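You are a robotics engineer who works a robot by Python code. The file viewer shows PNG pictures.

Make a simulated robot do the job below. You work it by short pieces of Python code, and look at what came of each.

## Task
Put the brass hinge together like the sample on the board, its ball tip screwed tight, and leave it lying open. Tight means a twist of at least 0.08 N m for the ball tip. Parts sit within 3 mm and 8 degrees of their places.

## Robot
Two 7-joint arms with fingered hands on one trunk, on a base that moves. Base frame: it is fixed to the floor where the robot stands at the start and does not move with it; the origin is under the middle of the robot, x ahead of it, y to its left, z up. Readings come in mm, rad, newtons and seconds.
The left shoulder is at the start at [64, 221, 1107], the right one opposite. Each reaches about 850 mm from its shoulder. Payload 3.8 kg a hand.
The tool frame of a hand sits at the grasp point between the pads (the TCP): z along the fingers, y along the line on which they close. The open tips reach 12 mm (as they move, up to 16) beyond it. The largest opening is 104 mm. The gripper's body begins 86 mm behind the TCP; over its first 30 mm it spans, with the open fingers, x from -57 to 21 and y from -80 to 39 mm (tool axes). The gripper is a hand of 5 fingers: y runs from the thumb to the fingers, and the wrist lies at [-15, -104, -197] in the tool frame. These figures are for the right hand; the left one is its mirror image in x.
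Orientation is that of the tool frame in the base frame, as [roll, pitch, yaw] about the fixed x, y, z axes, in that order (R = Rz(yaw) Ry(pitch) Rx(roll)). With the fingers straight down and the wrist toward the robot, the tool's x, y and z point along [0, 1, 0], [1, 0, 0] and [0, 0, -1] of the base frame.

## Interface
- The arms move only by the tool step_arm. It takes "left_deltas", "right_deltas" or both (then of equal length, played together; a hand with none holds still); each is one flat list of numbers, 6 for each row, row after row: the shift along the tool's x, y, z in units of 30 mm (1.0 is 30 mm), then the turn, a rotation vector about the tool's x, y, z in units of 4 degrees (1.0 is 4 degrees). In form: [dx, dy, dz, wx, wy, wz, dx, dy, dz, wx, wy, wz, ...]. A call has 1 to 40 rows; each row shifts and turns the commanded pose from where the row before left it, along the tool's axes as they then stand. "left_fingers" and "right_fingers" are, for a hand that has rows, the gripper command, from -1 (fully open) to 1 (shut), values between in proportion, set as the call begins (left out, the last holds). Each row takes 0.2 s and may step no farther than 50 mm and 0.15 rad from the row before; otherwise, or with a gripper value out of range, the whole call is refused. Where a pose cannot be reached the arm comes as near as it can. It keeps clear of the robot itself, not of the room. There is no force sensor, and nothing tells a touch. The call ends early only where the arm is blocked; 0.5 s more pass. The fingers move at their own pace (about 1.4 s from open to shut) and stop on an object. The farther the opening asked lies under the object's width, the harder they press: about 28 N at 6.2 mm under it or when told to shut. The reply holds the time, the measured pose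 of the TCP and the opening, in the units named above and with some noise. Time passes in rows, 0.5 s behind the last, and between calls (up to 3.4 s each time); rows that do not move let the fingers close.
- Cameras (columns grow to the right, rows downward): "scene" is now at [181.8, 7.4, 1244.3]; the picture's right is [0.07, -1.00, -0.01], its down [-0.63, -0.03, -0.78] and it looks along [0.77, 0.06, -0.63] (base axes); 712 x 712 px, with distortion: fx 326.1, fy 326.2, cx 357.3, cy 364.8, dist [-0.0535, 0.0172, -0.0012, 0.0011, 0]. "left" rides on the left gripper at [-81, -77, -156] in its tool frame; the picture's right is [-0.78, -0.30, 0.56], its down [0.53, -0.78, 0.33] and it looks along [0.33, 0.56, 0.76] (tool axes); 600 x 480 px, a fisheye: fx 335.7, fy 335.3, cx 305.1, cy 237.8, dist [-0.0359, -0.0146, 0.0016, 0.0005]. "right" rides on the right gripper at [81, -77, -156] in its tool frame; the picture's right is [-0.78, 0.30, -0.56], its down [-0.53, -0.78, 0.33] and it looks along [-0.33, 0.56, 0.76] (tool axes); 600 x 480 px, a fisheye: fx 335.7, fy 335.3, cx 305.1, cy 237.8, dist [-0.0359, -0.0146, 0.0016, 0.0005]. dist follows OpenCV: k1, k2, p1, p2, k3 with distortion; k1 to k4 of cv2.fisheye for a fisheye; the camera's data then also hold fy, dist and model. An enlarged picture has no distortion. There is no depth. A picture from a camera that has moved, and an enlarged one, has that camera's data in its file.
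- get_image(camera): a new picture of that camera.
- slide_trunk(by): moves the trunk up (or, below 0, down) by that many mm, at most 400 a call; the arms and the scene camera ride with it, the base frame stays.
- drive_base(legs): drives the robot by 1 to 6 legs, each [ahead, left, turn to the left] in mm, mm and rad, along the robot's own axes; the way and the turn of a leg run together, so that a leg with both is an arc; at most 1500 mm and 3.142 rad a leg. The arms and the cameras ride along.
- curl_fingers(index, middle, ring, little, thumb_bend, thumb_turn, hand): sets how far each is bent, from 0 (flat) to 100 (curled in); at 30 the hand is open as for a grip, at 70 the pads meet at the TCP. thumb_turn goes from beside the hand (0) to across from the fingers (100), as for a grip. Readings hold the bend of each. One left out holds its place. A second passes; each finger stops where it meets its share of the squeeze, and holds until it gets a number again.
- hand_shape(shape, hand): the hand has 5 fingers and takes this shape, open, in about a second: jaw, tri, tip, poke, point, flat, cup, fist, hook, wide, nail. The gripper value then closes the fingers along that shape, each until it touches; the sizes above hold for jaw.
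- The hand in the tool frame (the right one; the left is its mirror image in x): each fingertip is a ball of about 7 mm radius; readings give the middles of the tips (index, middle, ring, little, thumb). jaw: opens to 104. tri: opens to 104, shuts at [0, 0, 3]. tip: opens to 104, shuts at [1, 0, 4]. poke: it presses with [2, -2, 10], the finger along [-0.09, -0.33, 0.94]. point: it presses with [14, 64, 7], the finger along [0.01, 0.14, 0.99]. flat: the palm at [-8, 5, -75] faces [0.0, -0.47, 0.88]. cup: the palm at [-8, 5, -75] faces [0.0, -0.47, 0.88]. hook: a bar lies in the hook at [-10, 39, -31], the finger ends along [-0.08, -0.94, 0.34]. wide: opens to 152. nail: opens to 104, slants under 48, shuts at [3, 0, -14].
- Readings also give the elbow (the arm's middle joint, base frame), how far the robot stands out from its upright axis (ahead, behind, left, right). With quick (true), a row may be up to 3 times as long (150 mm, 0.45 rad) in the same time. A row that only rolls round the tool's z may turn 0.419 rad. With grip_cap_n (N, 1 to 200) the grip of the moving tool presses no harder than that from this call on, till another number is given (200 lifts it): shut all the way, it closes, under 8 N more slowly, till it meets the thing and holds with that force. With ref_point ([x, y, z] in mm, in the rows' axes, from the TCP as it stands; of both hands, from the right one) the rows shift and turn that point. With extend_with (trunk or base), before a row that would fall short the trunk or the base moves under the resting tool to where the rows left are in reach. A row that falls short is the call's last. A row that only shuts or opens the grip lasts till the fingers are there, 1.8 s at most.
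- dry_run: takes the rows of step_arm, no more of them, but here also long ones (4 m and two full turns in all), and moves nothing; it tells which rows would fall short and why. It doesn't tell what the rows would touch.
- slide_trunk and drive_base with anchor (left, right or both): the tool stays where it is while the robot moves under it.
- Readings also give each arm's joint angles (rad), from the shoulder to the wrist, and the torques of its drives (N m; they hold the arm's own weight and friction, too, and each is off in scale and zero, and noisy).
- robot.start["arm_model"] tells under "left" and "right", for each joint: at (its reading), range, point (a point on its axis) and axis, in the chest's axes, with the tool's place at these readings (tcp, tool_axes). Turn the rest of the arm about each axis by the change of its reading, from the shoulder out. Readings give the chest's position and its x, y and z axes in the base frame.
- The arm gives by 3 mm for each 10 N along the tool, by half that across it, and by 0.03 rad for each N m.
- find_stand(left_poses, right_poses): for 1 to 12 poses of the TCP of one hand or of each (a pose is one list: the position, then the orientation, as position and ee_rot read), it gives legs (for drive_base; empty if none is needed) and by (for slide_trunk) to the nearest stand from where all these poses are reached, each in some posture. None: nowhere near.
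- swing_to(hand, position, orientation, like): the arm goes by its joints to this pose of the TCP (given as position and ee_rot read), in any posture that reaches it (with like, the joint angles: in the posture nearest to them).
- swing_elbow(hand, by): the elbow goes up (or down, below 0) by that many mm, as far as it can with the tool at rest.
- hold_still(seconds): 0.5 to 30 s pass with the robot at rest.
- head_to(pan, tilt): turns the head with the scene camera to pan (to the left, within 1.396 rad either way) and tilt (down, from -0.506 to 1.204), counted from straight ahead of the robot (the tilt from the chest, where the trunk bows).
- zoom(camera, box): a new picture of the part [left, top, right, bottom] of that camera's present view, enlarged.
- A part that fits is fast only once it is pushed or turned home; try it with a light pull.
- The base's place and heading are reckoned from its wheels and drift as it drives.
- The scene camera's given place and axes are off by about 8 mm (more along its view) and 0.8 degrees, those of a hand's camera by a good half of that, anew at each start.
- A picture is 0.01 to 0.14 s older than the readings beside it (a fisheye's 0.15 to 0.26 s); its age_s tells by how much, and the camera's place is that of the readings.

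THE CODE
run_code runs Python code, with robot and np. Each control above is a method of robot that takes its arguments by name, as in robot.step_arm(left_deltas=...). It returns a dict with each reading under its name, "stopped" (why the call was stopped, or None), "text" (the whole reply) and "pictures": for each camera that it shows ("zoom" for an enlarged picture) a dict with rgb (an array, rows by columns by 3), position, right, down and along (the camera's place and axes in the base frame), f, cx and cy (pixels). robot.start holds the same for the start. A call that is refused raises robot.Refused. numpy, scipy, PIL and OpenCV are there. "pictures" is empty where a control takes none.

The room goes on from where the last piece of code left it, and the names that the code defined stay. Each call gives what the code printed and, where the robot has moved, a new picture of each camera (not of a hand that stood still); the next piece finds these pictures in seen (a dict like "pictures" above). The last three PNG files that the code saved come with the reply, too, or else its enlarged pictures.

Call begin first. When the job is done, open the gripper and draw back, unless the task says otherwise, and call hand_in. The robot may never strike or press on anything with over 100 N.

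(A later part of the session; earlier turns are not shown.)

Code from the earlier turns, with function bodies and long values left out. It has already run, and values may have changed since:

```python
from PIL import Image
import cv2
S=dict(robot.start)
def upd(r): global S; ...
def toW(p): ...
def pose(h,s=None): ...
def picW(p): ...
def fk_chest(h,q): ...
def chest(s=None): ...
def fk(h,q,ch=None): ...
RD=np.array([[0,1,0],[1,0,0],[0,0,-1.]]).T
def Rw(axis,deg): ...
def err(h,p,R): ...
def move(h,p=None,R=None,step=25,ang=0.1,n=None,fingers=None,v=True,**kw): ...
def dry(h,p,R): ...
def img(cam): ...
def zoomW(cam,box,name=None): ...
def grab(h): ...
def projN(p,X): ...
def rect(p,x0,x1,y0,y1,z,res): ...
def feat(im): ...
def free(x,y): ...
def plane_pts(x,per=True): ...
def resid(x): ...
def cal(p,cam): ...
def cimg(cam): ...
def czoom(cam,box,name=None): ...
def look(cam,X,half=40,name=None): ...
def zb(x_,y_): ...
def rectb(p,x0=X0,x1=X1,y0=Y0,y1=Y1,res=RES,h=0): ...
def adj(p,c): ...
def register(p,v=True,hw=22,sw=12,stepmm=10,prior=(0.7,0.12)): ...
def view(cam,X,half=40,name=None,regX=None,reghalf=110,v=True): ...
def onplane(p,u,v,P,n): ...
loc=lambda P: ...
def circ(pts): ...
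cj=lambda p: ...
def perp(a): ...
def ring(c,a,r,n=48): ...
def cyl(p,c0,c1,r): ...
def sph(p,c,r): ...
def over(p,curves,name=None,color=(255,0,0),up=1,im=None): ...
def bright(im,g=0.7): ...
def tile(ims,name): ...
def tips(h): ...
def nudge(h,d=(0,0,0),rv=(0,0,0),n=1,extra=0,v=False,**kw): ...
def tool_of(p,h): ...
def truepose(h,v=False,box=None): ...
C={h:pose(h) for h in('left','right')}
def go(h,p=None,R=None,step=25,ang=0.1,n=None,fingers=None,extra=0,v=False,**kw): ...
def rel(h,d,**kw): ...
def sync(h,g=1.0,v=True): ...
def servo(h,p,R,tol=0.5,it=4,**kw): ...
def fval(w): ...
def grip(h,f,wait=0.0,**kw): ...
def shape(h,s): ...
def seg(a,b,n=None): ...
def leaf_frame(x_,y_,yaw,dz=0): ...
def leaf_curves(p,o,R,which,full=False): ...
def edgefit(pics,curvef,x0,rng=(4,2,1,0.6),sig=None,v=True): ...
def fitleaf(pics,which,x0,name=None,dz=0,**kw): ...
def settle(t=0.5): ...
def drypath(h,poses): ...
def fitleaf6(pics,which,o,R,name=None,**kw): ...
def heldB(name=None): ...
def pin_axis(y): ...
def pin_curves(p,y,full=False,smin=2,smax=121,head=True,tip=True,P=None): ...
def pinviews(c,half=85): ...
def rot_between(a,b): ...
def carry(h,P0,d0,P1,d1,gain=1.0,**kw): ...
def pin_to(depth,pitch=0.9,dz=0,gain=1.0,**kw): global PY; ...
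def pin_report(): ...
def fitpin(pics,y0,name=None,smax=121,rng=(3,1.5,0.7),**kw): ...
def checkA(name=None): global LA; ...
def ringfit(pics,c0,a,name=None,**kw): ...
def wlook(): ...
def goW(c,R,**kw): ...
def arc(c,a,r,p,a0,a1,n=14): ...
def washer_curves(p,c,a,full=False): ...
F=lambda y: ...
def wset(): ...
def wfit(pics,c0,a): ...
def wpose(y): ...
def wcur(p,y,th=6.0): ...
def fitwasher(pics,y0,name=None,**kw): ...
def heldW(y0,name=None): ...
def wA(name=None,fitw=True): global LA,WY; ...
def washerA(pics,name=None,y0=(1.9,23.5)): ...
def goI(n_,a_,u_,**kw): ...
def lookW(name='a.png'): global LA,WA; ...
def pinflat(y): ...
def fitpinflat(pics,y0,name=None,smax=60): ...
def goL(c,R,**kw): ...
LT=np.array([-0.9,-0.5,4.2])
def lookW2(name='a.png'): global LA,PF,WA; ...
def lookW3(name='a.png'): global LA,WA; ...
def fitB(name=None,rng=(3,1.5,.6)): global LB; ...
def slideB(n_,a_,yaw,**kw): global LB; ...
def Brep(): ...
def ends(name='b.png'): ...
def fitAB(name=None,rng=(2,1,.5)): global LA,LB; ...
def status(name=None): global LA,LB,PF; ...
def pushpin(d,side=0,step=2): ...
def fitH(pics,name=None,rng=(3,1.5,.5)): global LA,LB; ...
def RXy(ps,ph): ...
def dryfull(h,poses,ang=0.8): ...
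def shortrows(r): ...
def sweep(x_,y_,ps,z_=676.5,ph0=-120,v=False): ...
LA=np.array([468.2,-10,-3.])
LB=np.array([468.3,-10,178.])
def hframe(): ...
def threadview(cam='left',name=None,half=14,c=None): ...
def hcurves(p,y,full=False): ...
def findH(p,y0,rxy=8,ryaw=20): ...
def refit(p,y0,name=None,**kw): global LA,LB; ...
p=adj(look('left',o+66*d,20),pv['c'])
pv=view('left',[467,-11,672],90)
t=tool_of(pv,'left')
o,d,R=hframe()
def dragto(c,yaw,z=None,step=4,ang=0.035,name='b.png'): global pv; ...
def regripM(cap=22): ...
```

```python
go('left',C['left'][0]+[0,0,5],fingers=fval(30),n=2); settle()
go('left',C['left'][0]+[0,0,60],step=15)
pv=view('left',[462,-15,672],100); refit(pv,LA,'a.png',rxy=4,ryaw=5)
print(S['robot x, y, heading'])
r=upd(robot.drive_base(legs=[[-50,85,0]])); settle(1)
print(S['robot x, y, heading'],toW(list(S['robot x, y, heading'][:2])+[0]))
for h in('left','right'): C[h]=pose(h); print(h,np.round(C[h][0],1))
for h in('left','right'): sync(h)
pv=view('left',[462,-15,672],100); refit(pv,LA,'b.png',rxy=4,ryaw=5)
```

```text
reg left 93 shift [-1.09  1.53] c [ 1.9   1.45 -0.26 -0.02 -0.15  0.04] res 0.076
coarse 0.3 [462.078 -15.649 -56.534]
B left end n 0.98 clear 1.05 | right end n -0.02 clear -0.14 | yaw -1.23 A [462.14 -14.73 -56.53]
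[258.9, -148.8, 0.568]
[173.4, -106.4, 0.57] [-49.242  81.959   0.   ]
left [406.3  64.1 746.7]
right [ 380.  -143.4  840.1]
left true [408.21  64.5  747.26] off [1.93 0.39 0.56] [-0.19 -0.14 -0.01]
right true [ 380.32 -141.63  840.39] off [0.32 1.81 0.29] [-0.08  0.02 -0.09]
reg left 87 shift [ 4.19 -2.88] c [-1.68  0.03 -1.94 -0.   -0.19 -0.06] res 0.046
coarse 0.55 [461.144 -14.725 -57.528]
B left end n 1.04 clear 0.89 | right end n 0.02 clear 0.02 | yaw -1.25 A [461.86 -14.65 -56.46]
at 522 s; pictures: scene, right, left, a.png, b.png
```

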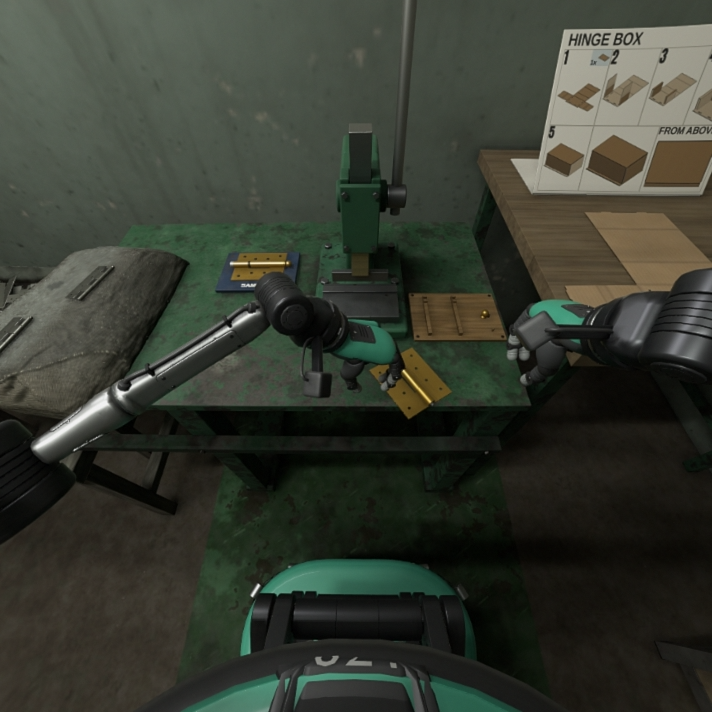

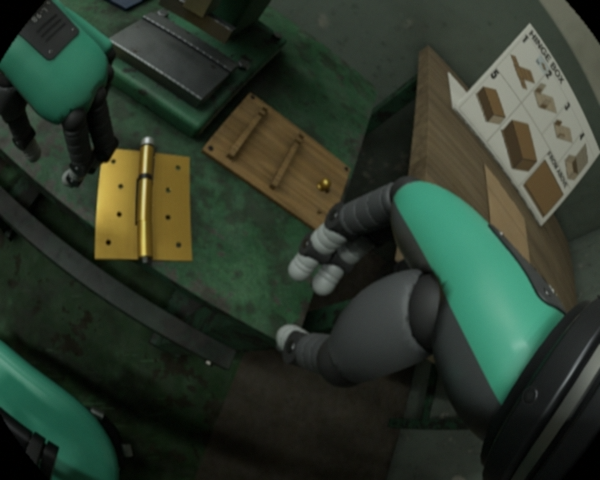

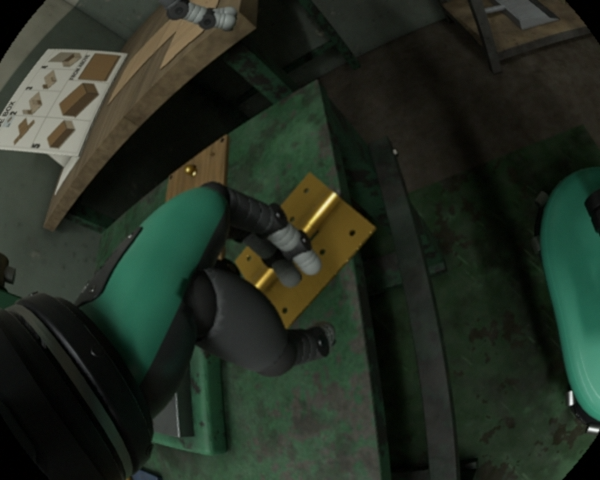

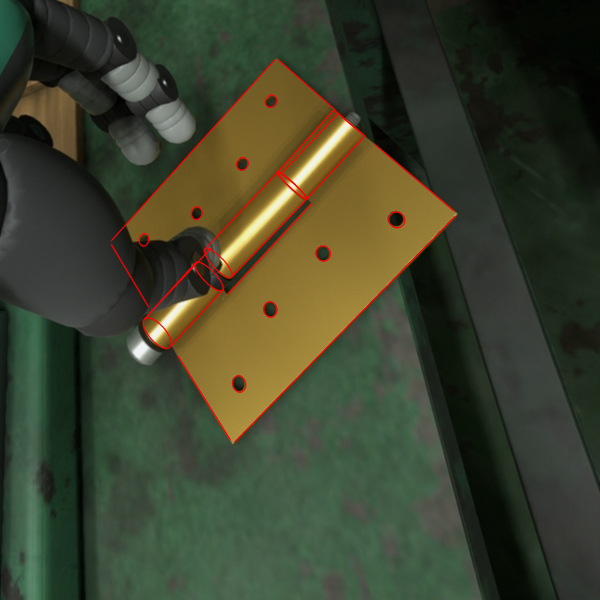

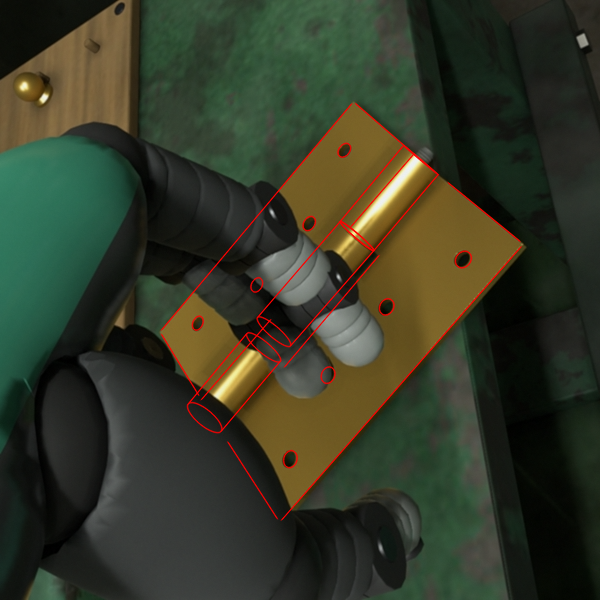

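```python
shape('left','tip'); grip('left',fval(28),wait=0.5); print(tips('left'))
o,d,R=hframe(); G=o+70.1*d; G[2]=zb(*G[:2])+8.7
goL(G+[-15,0,70],Rw('z',-58)@RD); settle()
p1=view('right',[590,30,690],90,'a.png',regX=[520,-40,668],reghalf=160)
p2=view('scene',[590,30,690],90,'b.png',regX=[520,-40,668],reghalf=200)
print(G)
```

```text
left width 25.5 [58.0, 93.0, 95.0, 96.0, 60.0, 100.0] [[0.1, 20.9, 3.8], [9.3, -4.0, -47.6], [0.1, -21.8, 2.7]]
[[  0.1  20.9   3.8]
 [  9.3  -4.  -47.6]
 [ 24.6  -7.1 -55.4]
 [ 36.1  -7.7 -61.6]
 [  0.1 -21.8   2.7]]
reg right 346 shift [ 0.6  -0.25] c [-0.4  -0.14  0.79  0.05  0.07  0.02] res 0.09
reg scene 252 shift [ 0.6  -0.85] c [ 2.44 -0.62 -0.06 -0.02 -0.14 -0.02] res 0.06
[520.292  24.08  677.129]
at 528 s; pictures: scene, left, a.png, b.png
```

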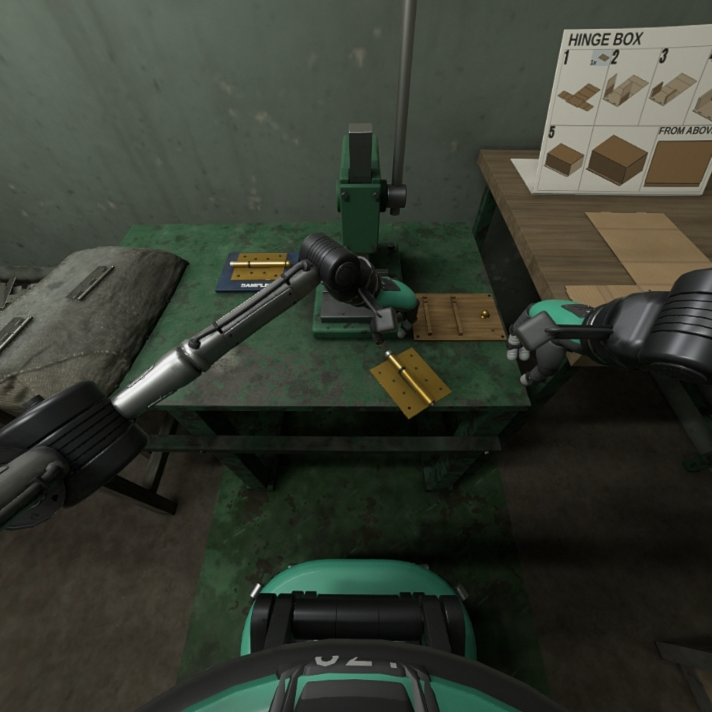

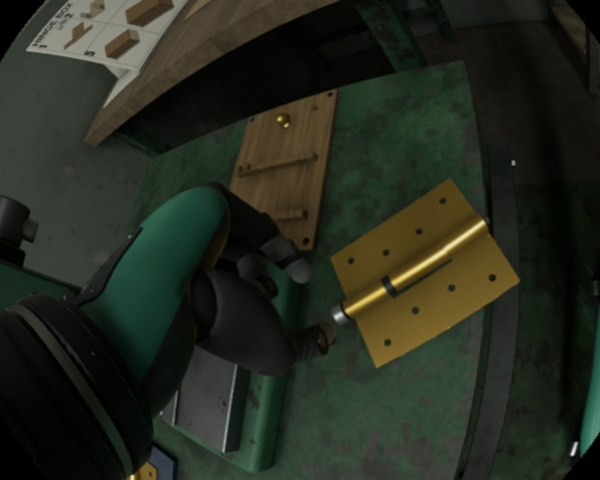

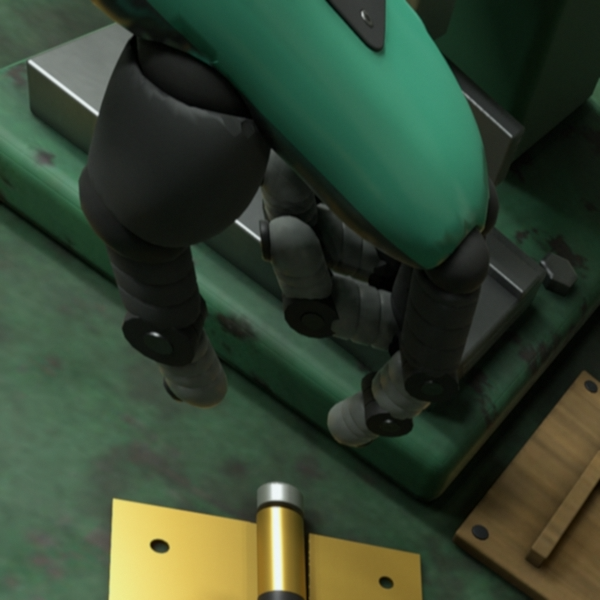

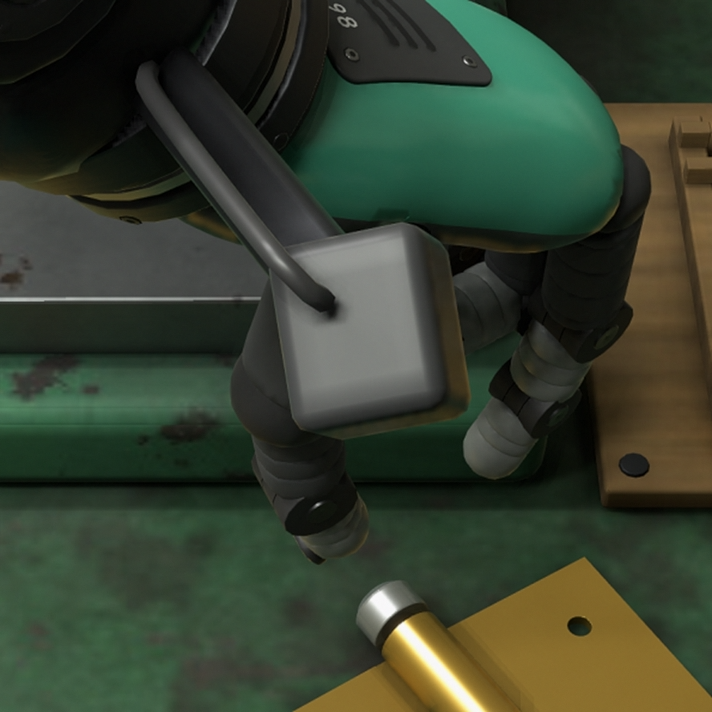

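```python
RLh=lambda yaw,lean=12:Rw('z',yaw)@Rw('x',lean)@RD
def servoL(c,R,**kw): return servo('left',np.array(c)-R@LT,R,**kw)
Rh=RLh(LA[2])
print(drypath('left',[(G-Rh@LT+[0,0,25],Rh),(G-Rh@LT,Rh),((529,2,681),RLh(-70))]))
servoL(G+[0,0,22],Rh,it=2)
pv=view('left',[480,-5,672],90); fitH([pv],None,rng=(2,1,.5))
pr=view('right',G,30,regX=[520,-40,668],reghalf=160)
o,d,R=hframe()
pl=adj(look('left',G,25),pv['c'])
tile([over(p,cyl(p,o+50*d,o+62.1*d,8)+cyl(p,o+64.6*d,o+74.3*d,7.8)) for p in(pl,pr)],'a.png')
```

```text
every row is in reach
left servo 2 true [520.15  23.39 702.83] off [-0.43 -0.27 -0.59] [-0.14  0.02 -0.02]
reg left 253 shift [ 2.2  -0.49] c [-1.87  0.01 -1.08 -0.08 -0.03 -0.04] res 0.085
B left end n 0.89 clear 1.04 | right end n -0.18 clear -0.13 | yaw -1.30 A [462.21 -14.63 -56.5 ]
reg right 200 shift [ 0.6  -0.07] c [-0.37  0.13  0.63  0.08  0.08  0.03] res 0.073
at 530 s; pictures: scene, left, a.png
```

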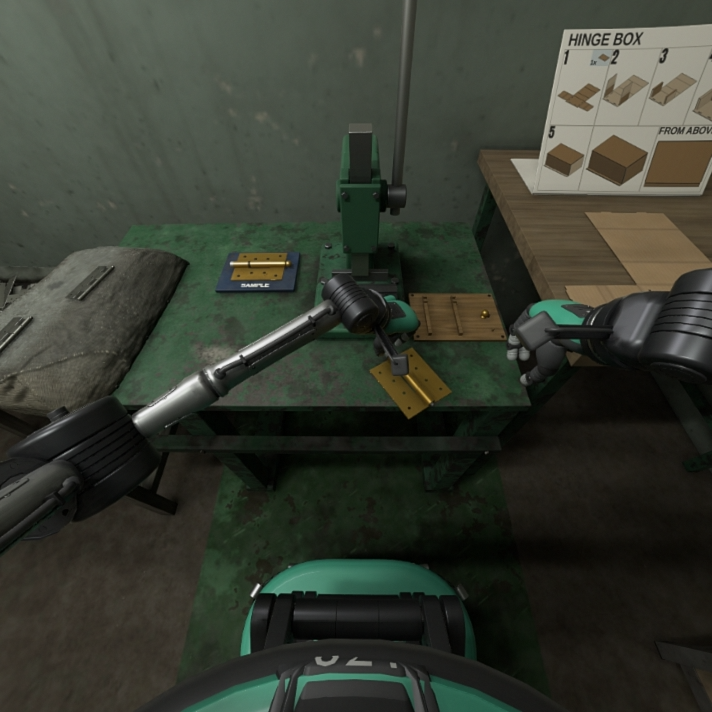

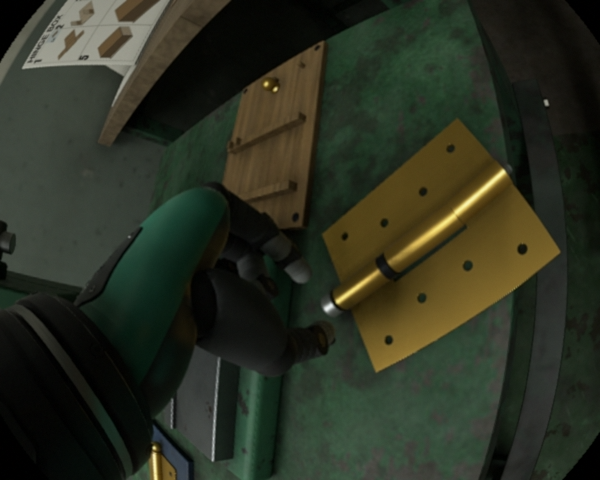

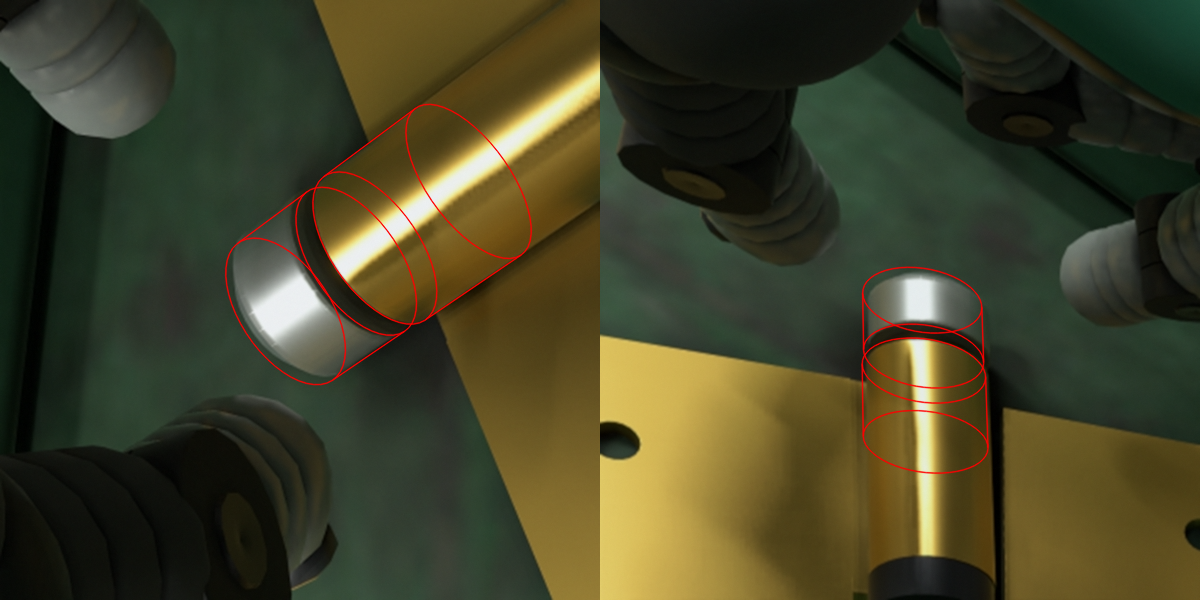

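```python
o,d,R=hframe(); G=o+69.6*d; G[2]=zb(*G[:2])+9.2
servoL(G+[0,0,4],Rh,it=2,step=8)
goL(G,Rh,step=4); settle(); sync('left',v=True)
goL(G,Rh); grip('left',1,wait=0.5,grip_cap_n=12); sync('left',g=0)
G1=G-4*d; goL(G1,Rh,step=2); settle()
pv=view('left',[480,-5,672],90); fitH([pv],None,rng=(3,2,1,.5)); threadview('left','a.png',c=pv['c'])
o,d,R=hframe(); piv=o-30*d
for yaw in np.linspace(LA[2],-70,4)[1:]:
    d1=Rw('z',yaw)@[0,1,0]; Gk=piv+97*d1; Gk[2]=G[2]+0.3
    goL(Gk,RLh(yaw),step=3)
settle()
pv=view('left',[480,-15,672],90); refit(pv,[piv[0]+30*d1[0],piv[1]+30*d1[1],-70],'b.png',ryaw=10); threadview('left','c.png',c=pv['c']); print(S['left_width'],tool_of(pv,'left')[0]+tool_of(pv,'left')[1]@LT,Gk)
```

```text
left servo 2 true [520.69  23.38 685.51] off [ 0.16  0.01 -0.42] [-0.12  0.05  0.  ]
left true [519.94  23.16 682.76] off [-0.59 -0.21  0.84] [-0.2  -0.03 -0.01]
left width 9.0 [66.0, 94.0, 96.0, 98.0, 65.0, 100.0] [[-1.3, 11.3, 3.9], [9.1, -4.2, -49.9], [0.2, -13.6, 2.9]]
left true [521.09  23.26 683.29] off [ 0.57 -0.11  1.36] [ 0.17 -0.13 -0.03]
reg left 293 shift [ 2.73 -0.13] c [-2.12  0.46 -1.09 -0.02 -0.03 -0.05] res 0.086
B left end n 0.42 clear 0.93 | right end n -0.17 clear -0.02 | yaw -0.71 A [461.92 -14.64 -56.52]
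reg left 398 shift [1.55 1.43] c [-0.66  0.46 -1.75  0.01 -0.2   0.04] res 0.144
coarse 0.0 [465.086 -20.926 -68.   ]
B left end n 0.09 clear 0.10 | right end n 0.64 clear 0.81 | yaw 0.67 A [464.58 -20.87 -68.08]
8.0 [528.456   3.151 679.06 ] [528.045   1.99  677.929]
at 540 s; pictures: scene, left, a.png, b.png, c.png
```

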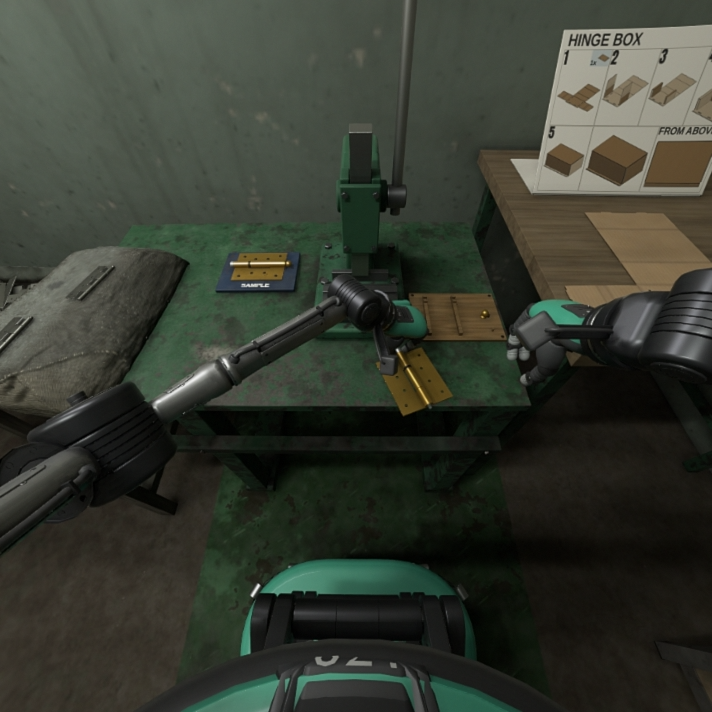

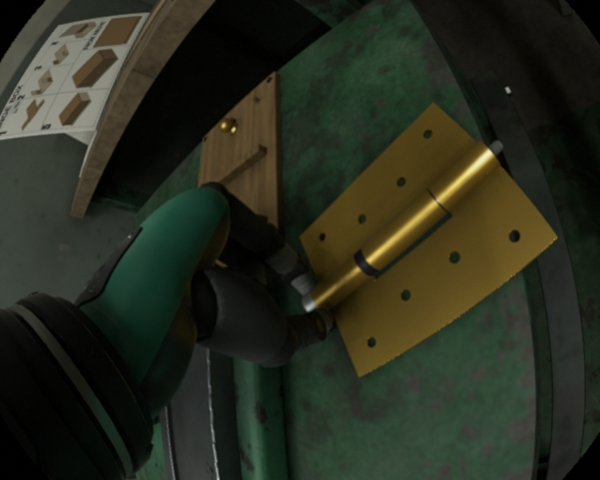

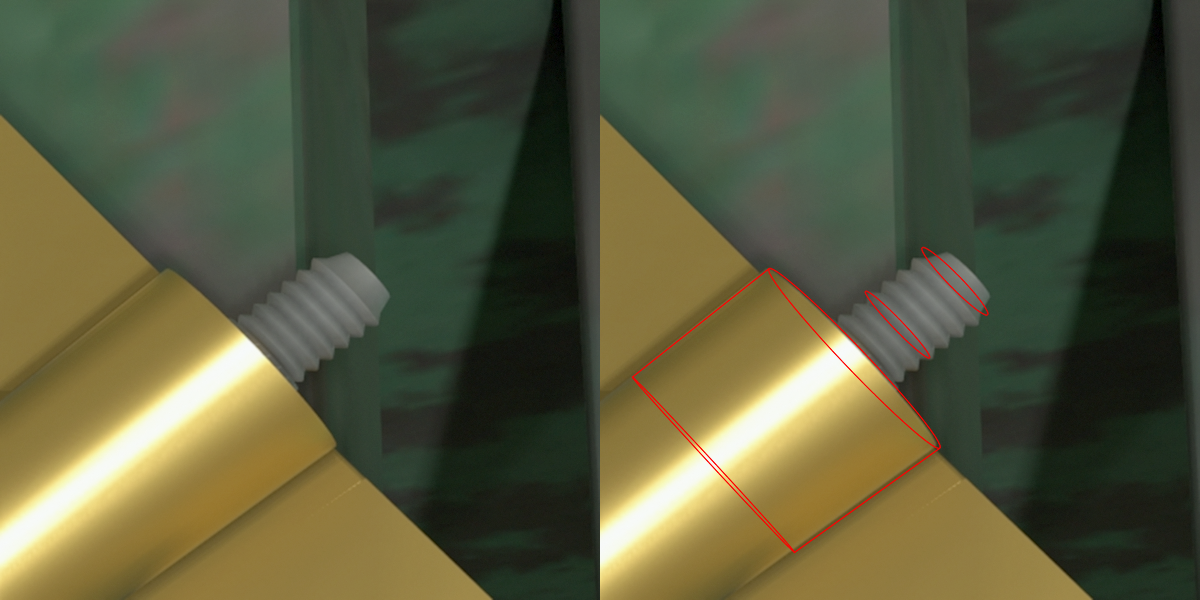

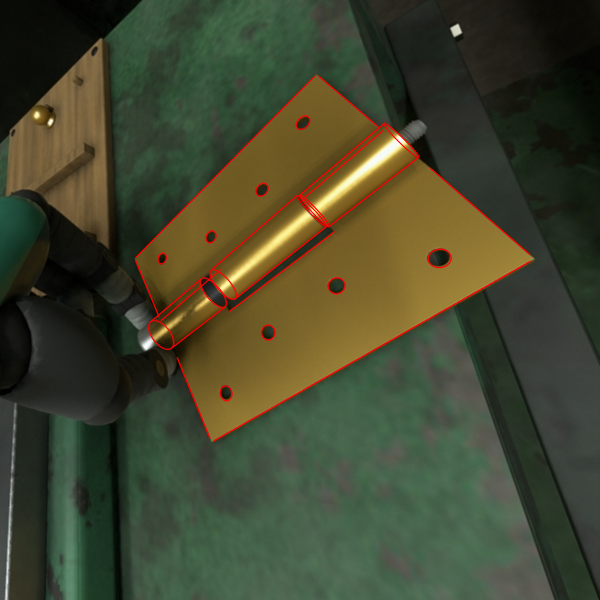

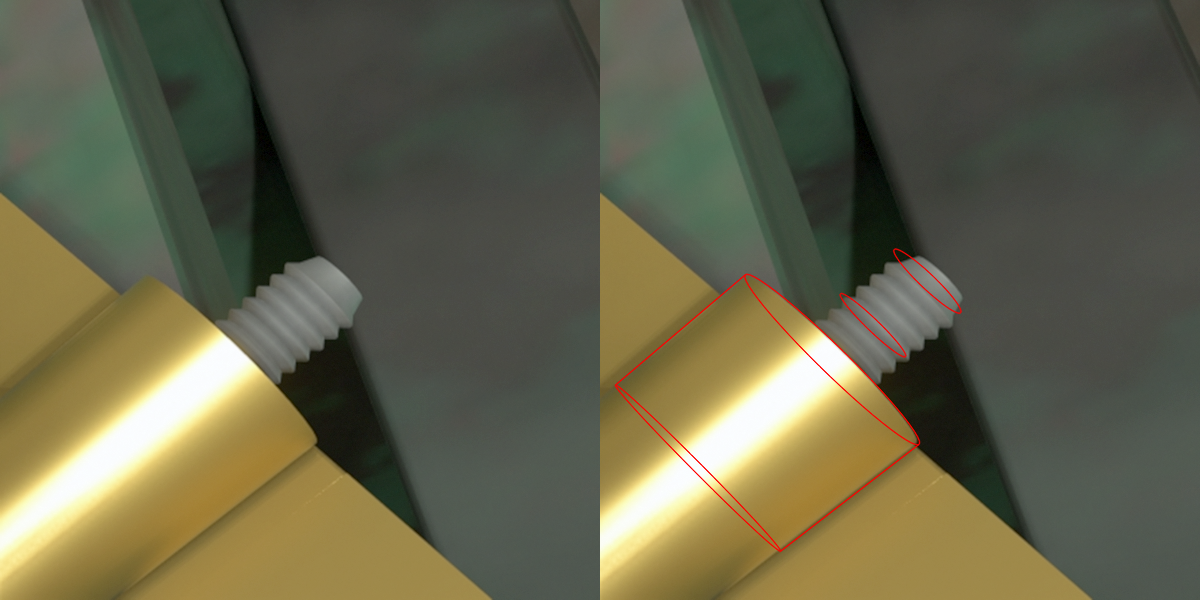

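```python
o,d,R=hframe(); Gk=Gk-13.5*d
goL(Gk,RLh(-69),step=2.5); settle()
pv=view('left',[470,-20,672],90); refit(pv,[o[0]-13*d[0],o[1]-13*d[1],-68],'a.png',ryaw=6,rxy=4)
o,d,R=hframe(); print('face',o-62.1*d, S['left_width'],tool_of(pv,'left')[0]+tool_of(pv,'left')[1]@LT,Gk)
pr=view('right',o+68*d,28,regX=[520,-60,668],reghalf=160); Image.fromarray(bright(pr['rgb'],.6)).save('b.png')
grip('left',fval(28),wait=0.5); sync('left')
rel('left',[0,0,25],step=8); settle()
pv=view('left',[470,-20,672],90); fitH([pv]); threadview('left','c.png',c=pv['c'])
```

```text
reg left 396 shift [1.24 1.73] c [-0.7   0.12 -2.18 -0.04 -0.1   0.01] res 0.127
coarse 0.0 [453.524 -25.724 -69.   ]
B left end n 0.11 clear 0.15 | right end n 0.90 clear 0.76 | yaw 0.98 A [452.87 -25.95 -69.56]
face [394.682 -47.635 676.495] 8.0 [516.257  -3.321 678.942] [515.521  -3.049 677.929]
reg right 189 shift [ 0.55 -0.16] c [-0.47  0.2   0.5   0.08  0.11  0.04] res 0.079
left width 26.6 [60.0, 93.0, 95.0, 96.0, 59.0, 100.0] [[-0.2, 19.2, 3.9], [7.8, -4.2, -48.1], [0.3, -21.6, 2.7]]
left true [515.81  -3.91 682.71] off [ 0.1  -0.39  0.49] [-0.   -0.08  0.03]
reg left 258 shift [0.53 0.08] c [-0.08  0.64 -0.88  0.03 -0.12 -0.01] res 0.085
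B left end n 0.21 clear 0.16 | right end n 1.06 clear 0.75 | yaw 1.03 A [452.89 -26.03 -69.56]
at 546 s; pictures: scene, left, a.png, b.png, c.png
```

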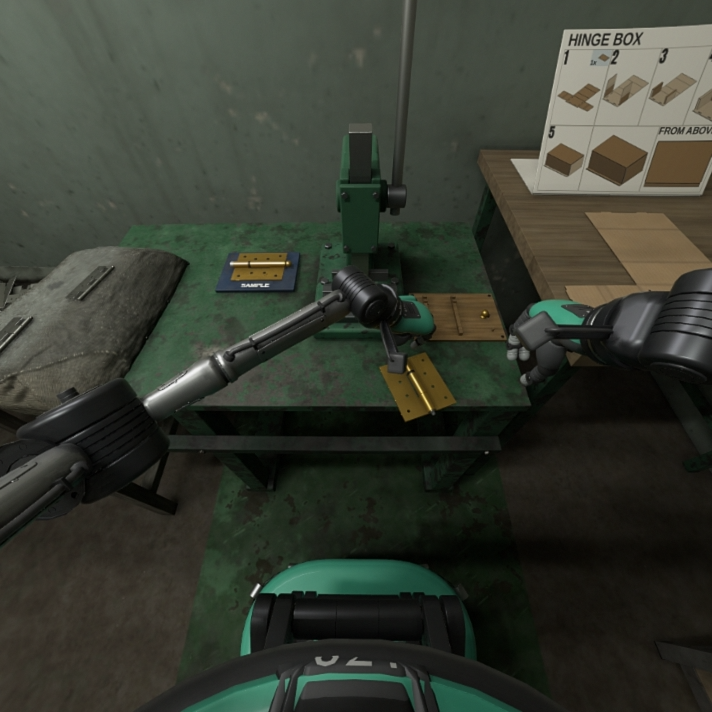

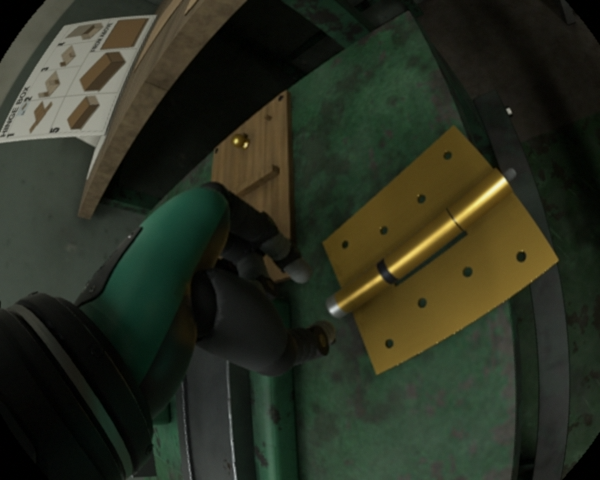

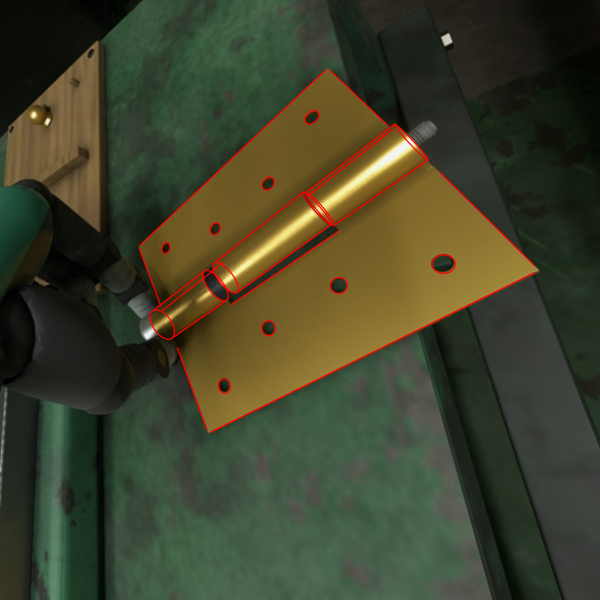

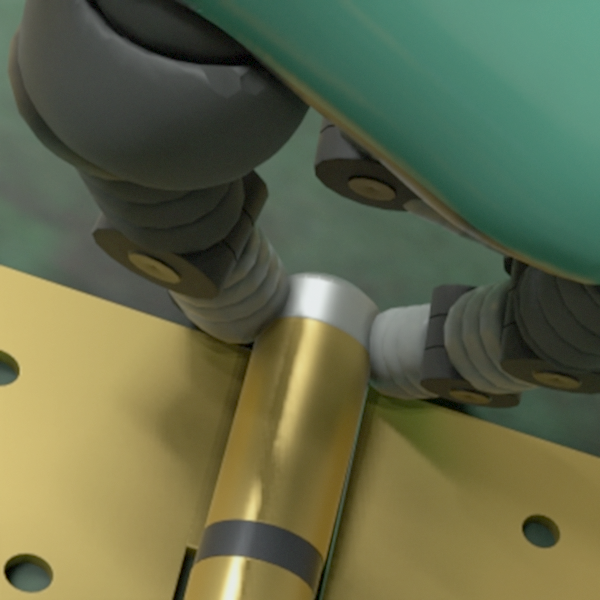

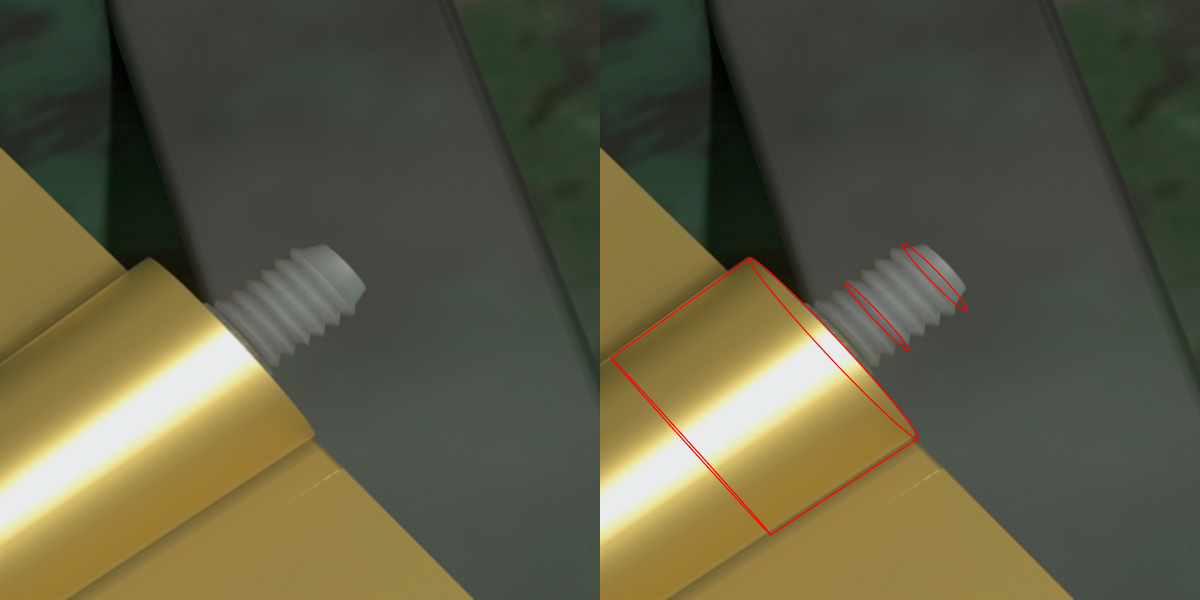

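```python
BC=np.array([625.7,-191,687.3])
print(drypath('right',[((480,-190,820),RD),((610,-191,760),RD),(BC+[0,0,4],RD)]))
rel('left',[-10,25,15])
go('right',(480,-185,820),RD); go('right',(615,-189,755),RD); settle(); sync('right')
pr=view('right',BC,20,regX=[540,-150,668],reghalf=120)
pl=view('left',BC,20,regX=[520,-130,668],reghalf=130)
ps=view('scene',BC,20,regX=[520,-100,668],reghalf=200)
tile([bright(p['rgb']) for p in(pr,pl,ps)],'a.png')
tile([over(p,sph(p,BC,7.8)+cyl(p,BC-[0,0,11],BC-[0,0,9],6.9)) for p in(pr,pl,ps)],'b.png')
```

```text
every row is in reach
right true [ 614.95 -188.19  755.16] off [-0.05  0.81  0.16] [-0.13  0.03  0.14]
reg right 179 shift [-0.5  -0.72] c [ 0.65  0.6  -0.18  0.01 -0.04 -0.01] res 0.146
reg left 177 shift [ 0.89 -0.43] c [-0.48  0.14 -2.02 -0.14 -0.09 -0.02] res 0.058
reg scene 191 shift [ 0.6  -0.84] c [ 3.02 -0.35 -0.72  0.   -0.2  -0.03] res 0.062
at 550 s; pictures: scene, right, left, a.png, b.png
```

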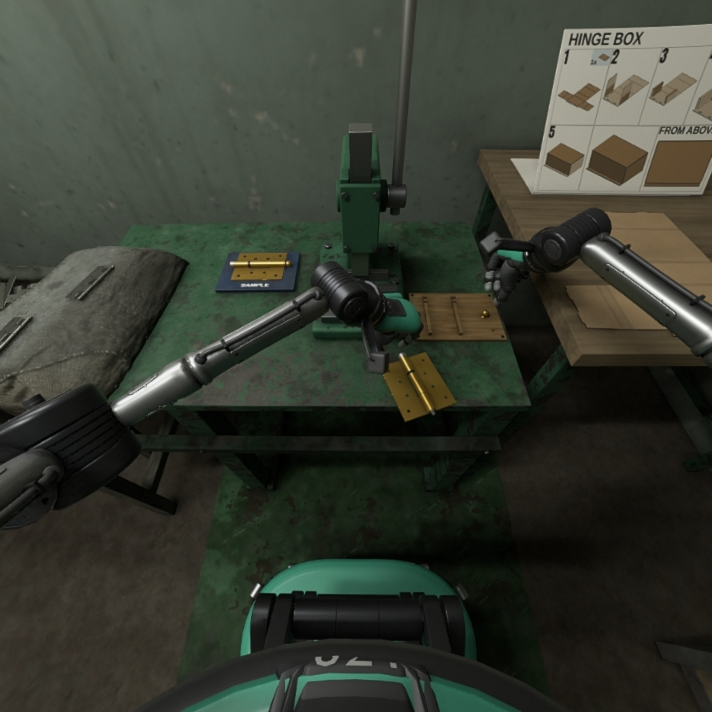

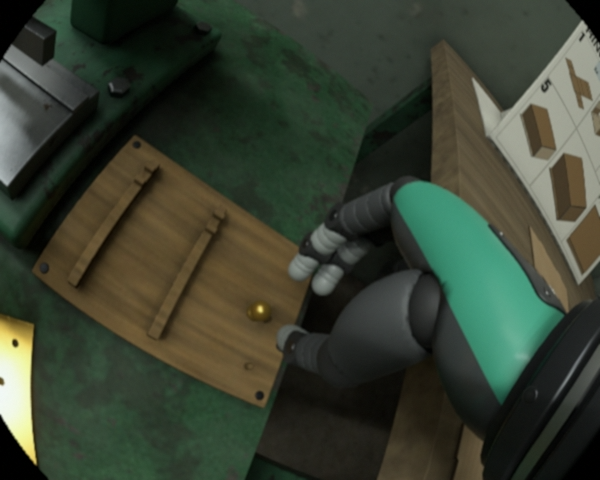

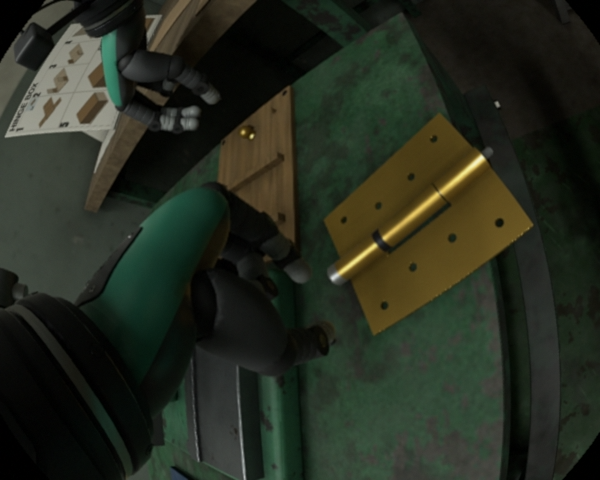

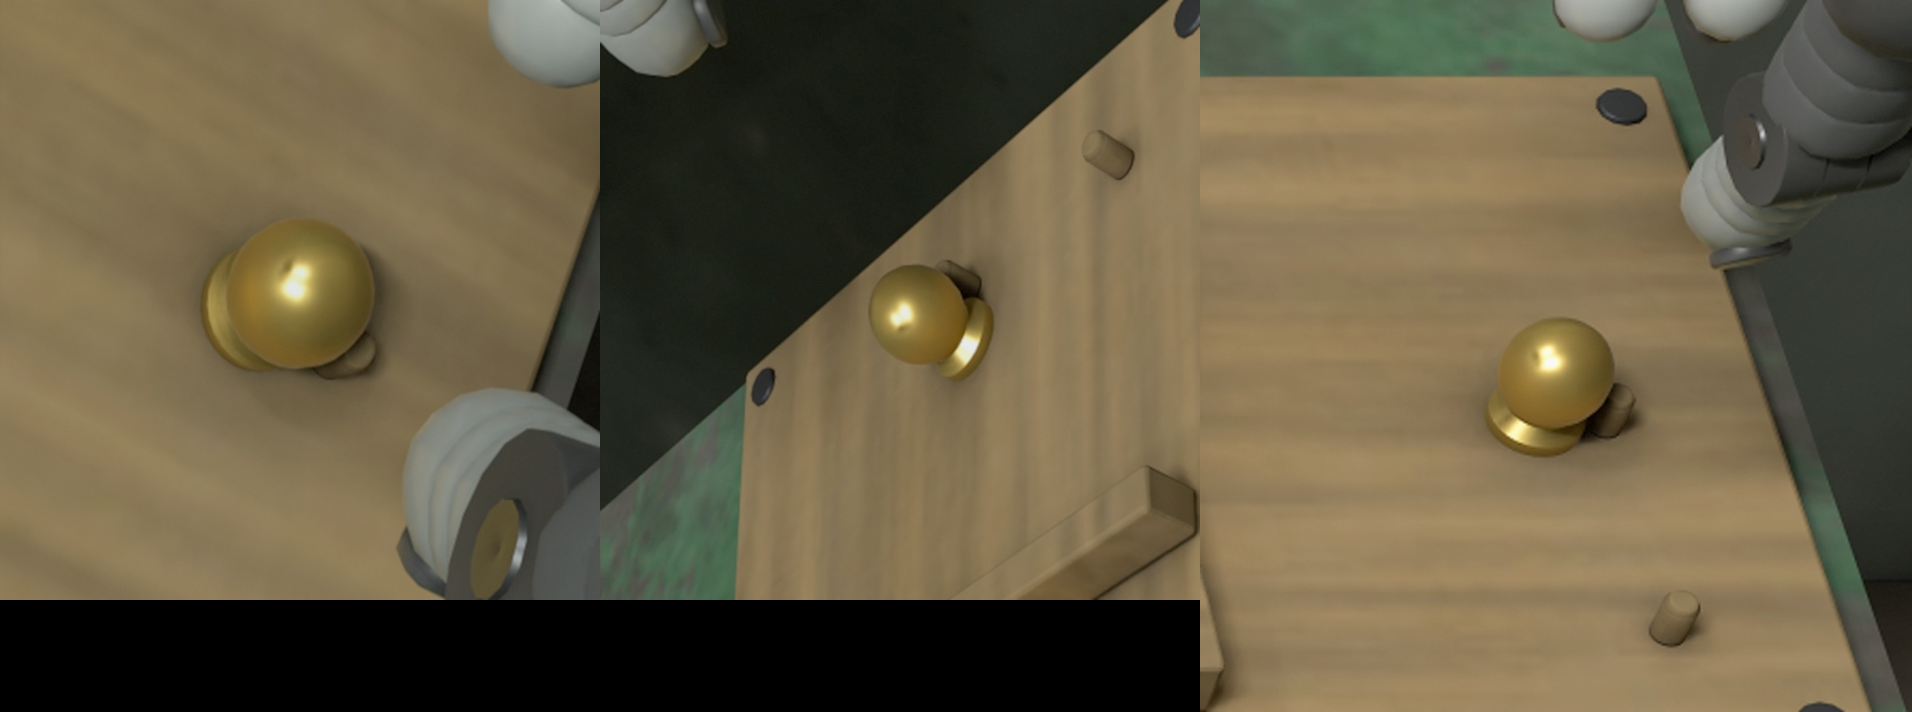

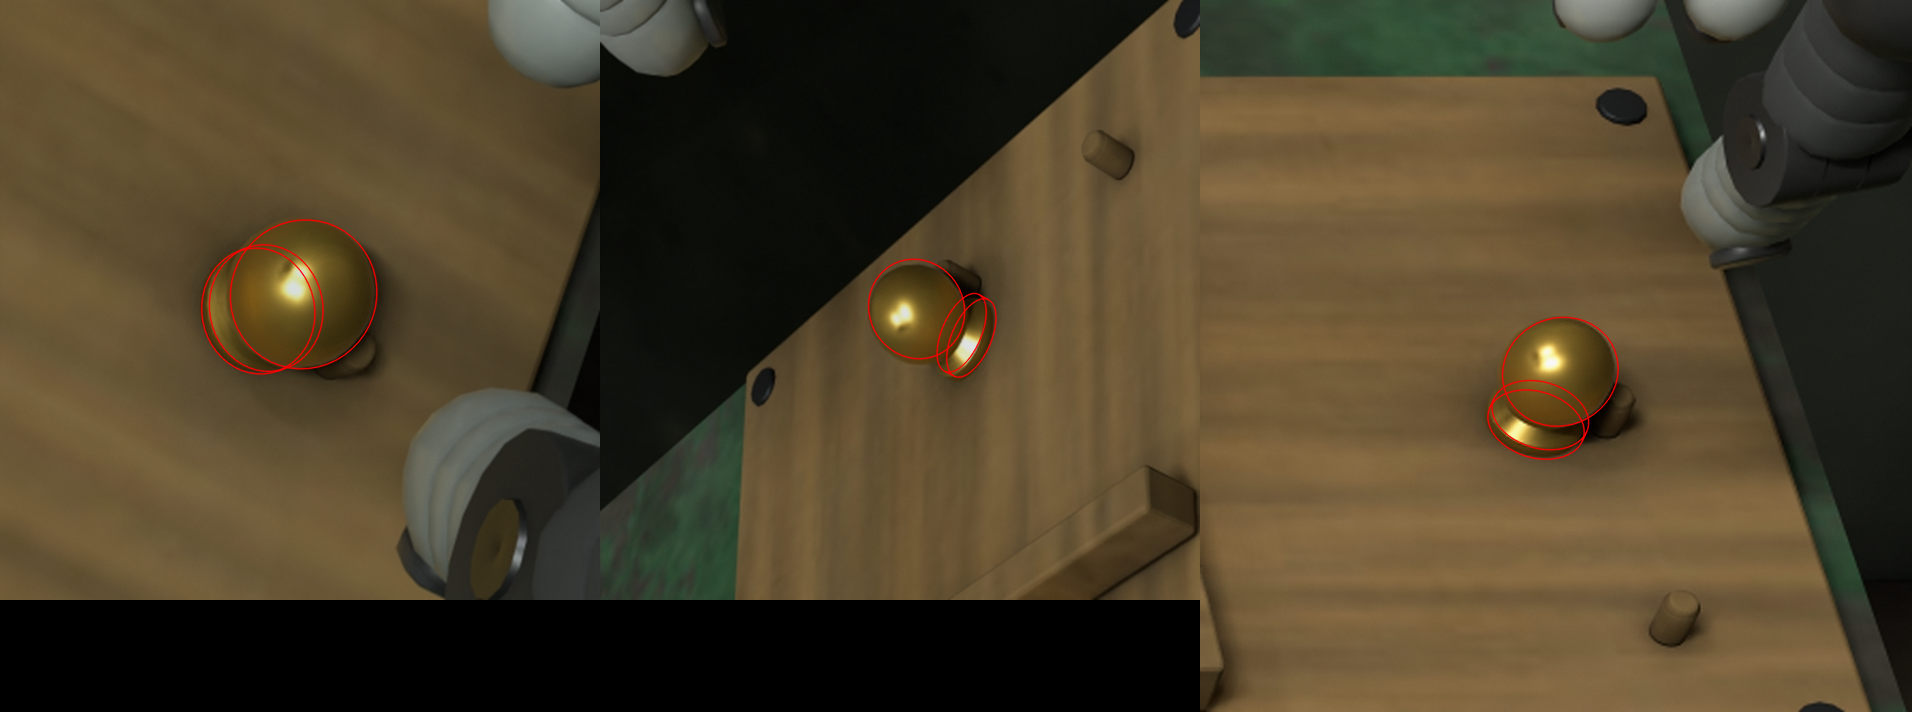

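```python
def ball_curves(p,c,a,full=False,r=7.85):
    "c centre, a unit axis from centre toward collar"
    c=np.array(c,float); a=np.array(a,float); a=a/np.linalg.norm(a)
    if full: return sph(p,c,r)+cyl(p,c+11*a,c+9.2*a,6.85)
    return sph(p,c,r)
x=edgefit([pr,pl,ps],lambda p,y:sph(p,y[:3],y[3]),list(BC)+[7.8],rng=(1.2,.6,.4))
BC=x[:3].copy(); RT=np.array([0.0,0.3,3.4])
def goR(c,R,**kw): return go('right',np.array(c)-R@RT,R,**kw)
def servoR(c,R,**kw): return servo('right',np.array(c)-R@RT,R,**kw)
servoR(BC+[0,0,22],RD,it=2,step=15)
servoR(BC,RD,it=3,step=6,tol=0.35)
pr=view('right',BC,25,regX=[540,-150,668],reghalf=100)
pl=view('left',BC,25,regX=[520,-130,668],reghalf=130)
ps=view('scene',BC,25,regX=[520,-100,668],reghalf=200)
tile([bright(p['rgb']) for p in(pr,pl,ps)],'a.png'); print(tips('right'))
```

```text
fit [ 625.98 -190.69  686.72    7.93] n 146 inl 0.97
right servo 2 true [ 626.44 -190.7   712.65] off [ 0.76 -0.01  0.53] [ 0.48  0.04 -0.38]
right servo 3 true [ 625.32 -191.14  689.36] off [-0.36 -0.45 -0.76] [-0.14  0.09 -0.35]
reg right 137 shift [0.28 0.4 ] c [-0.26 -0.68 -0.36 -0.02  0.12  0.01] res 0.156
reg left 178 shift [ 0.84 -0.45] c [-0.48  0.15 -2.06 -0.13 -0.09 -0.02] res 0.062
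reg scene 191 shift [ 0.67 -0.83] c [ 3.37 -0.29 -0.83  0.01 -0.24 -0.03] res 0.07
[[  8.6  21.2   3.5]
 [ -8.5  19.8   3.9]
 [-25.1  -7.4 -55.3]
 [-36.   -7.8 -62. ]
 [ -0.7 -21.4   2.8]]
at 557 s; pictures: scene, right, a.png
```

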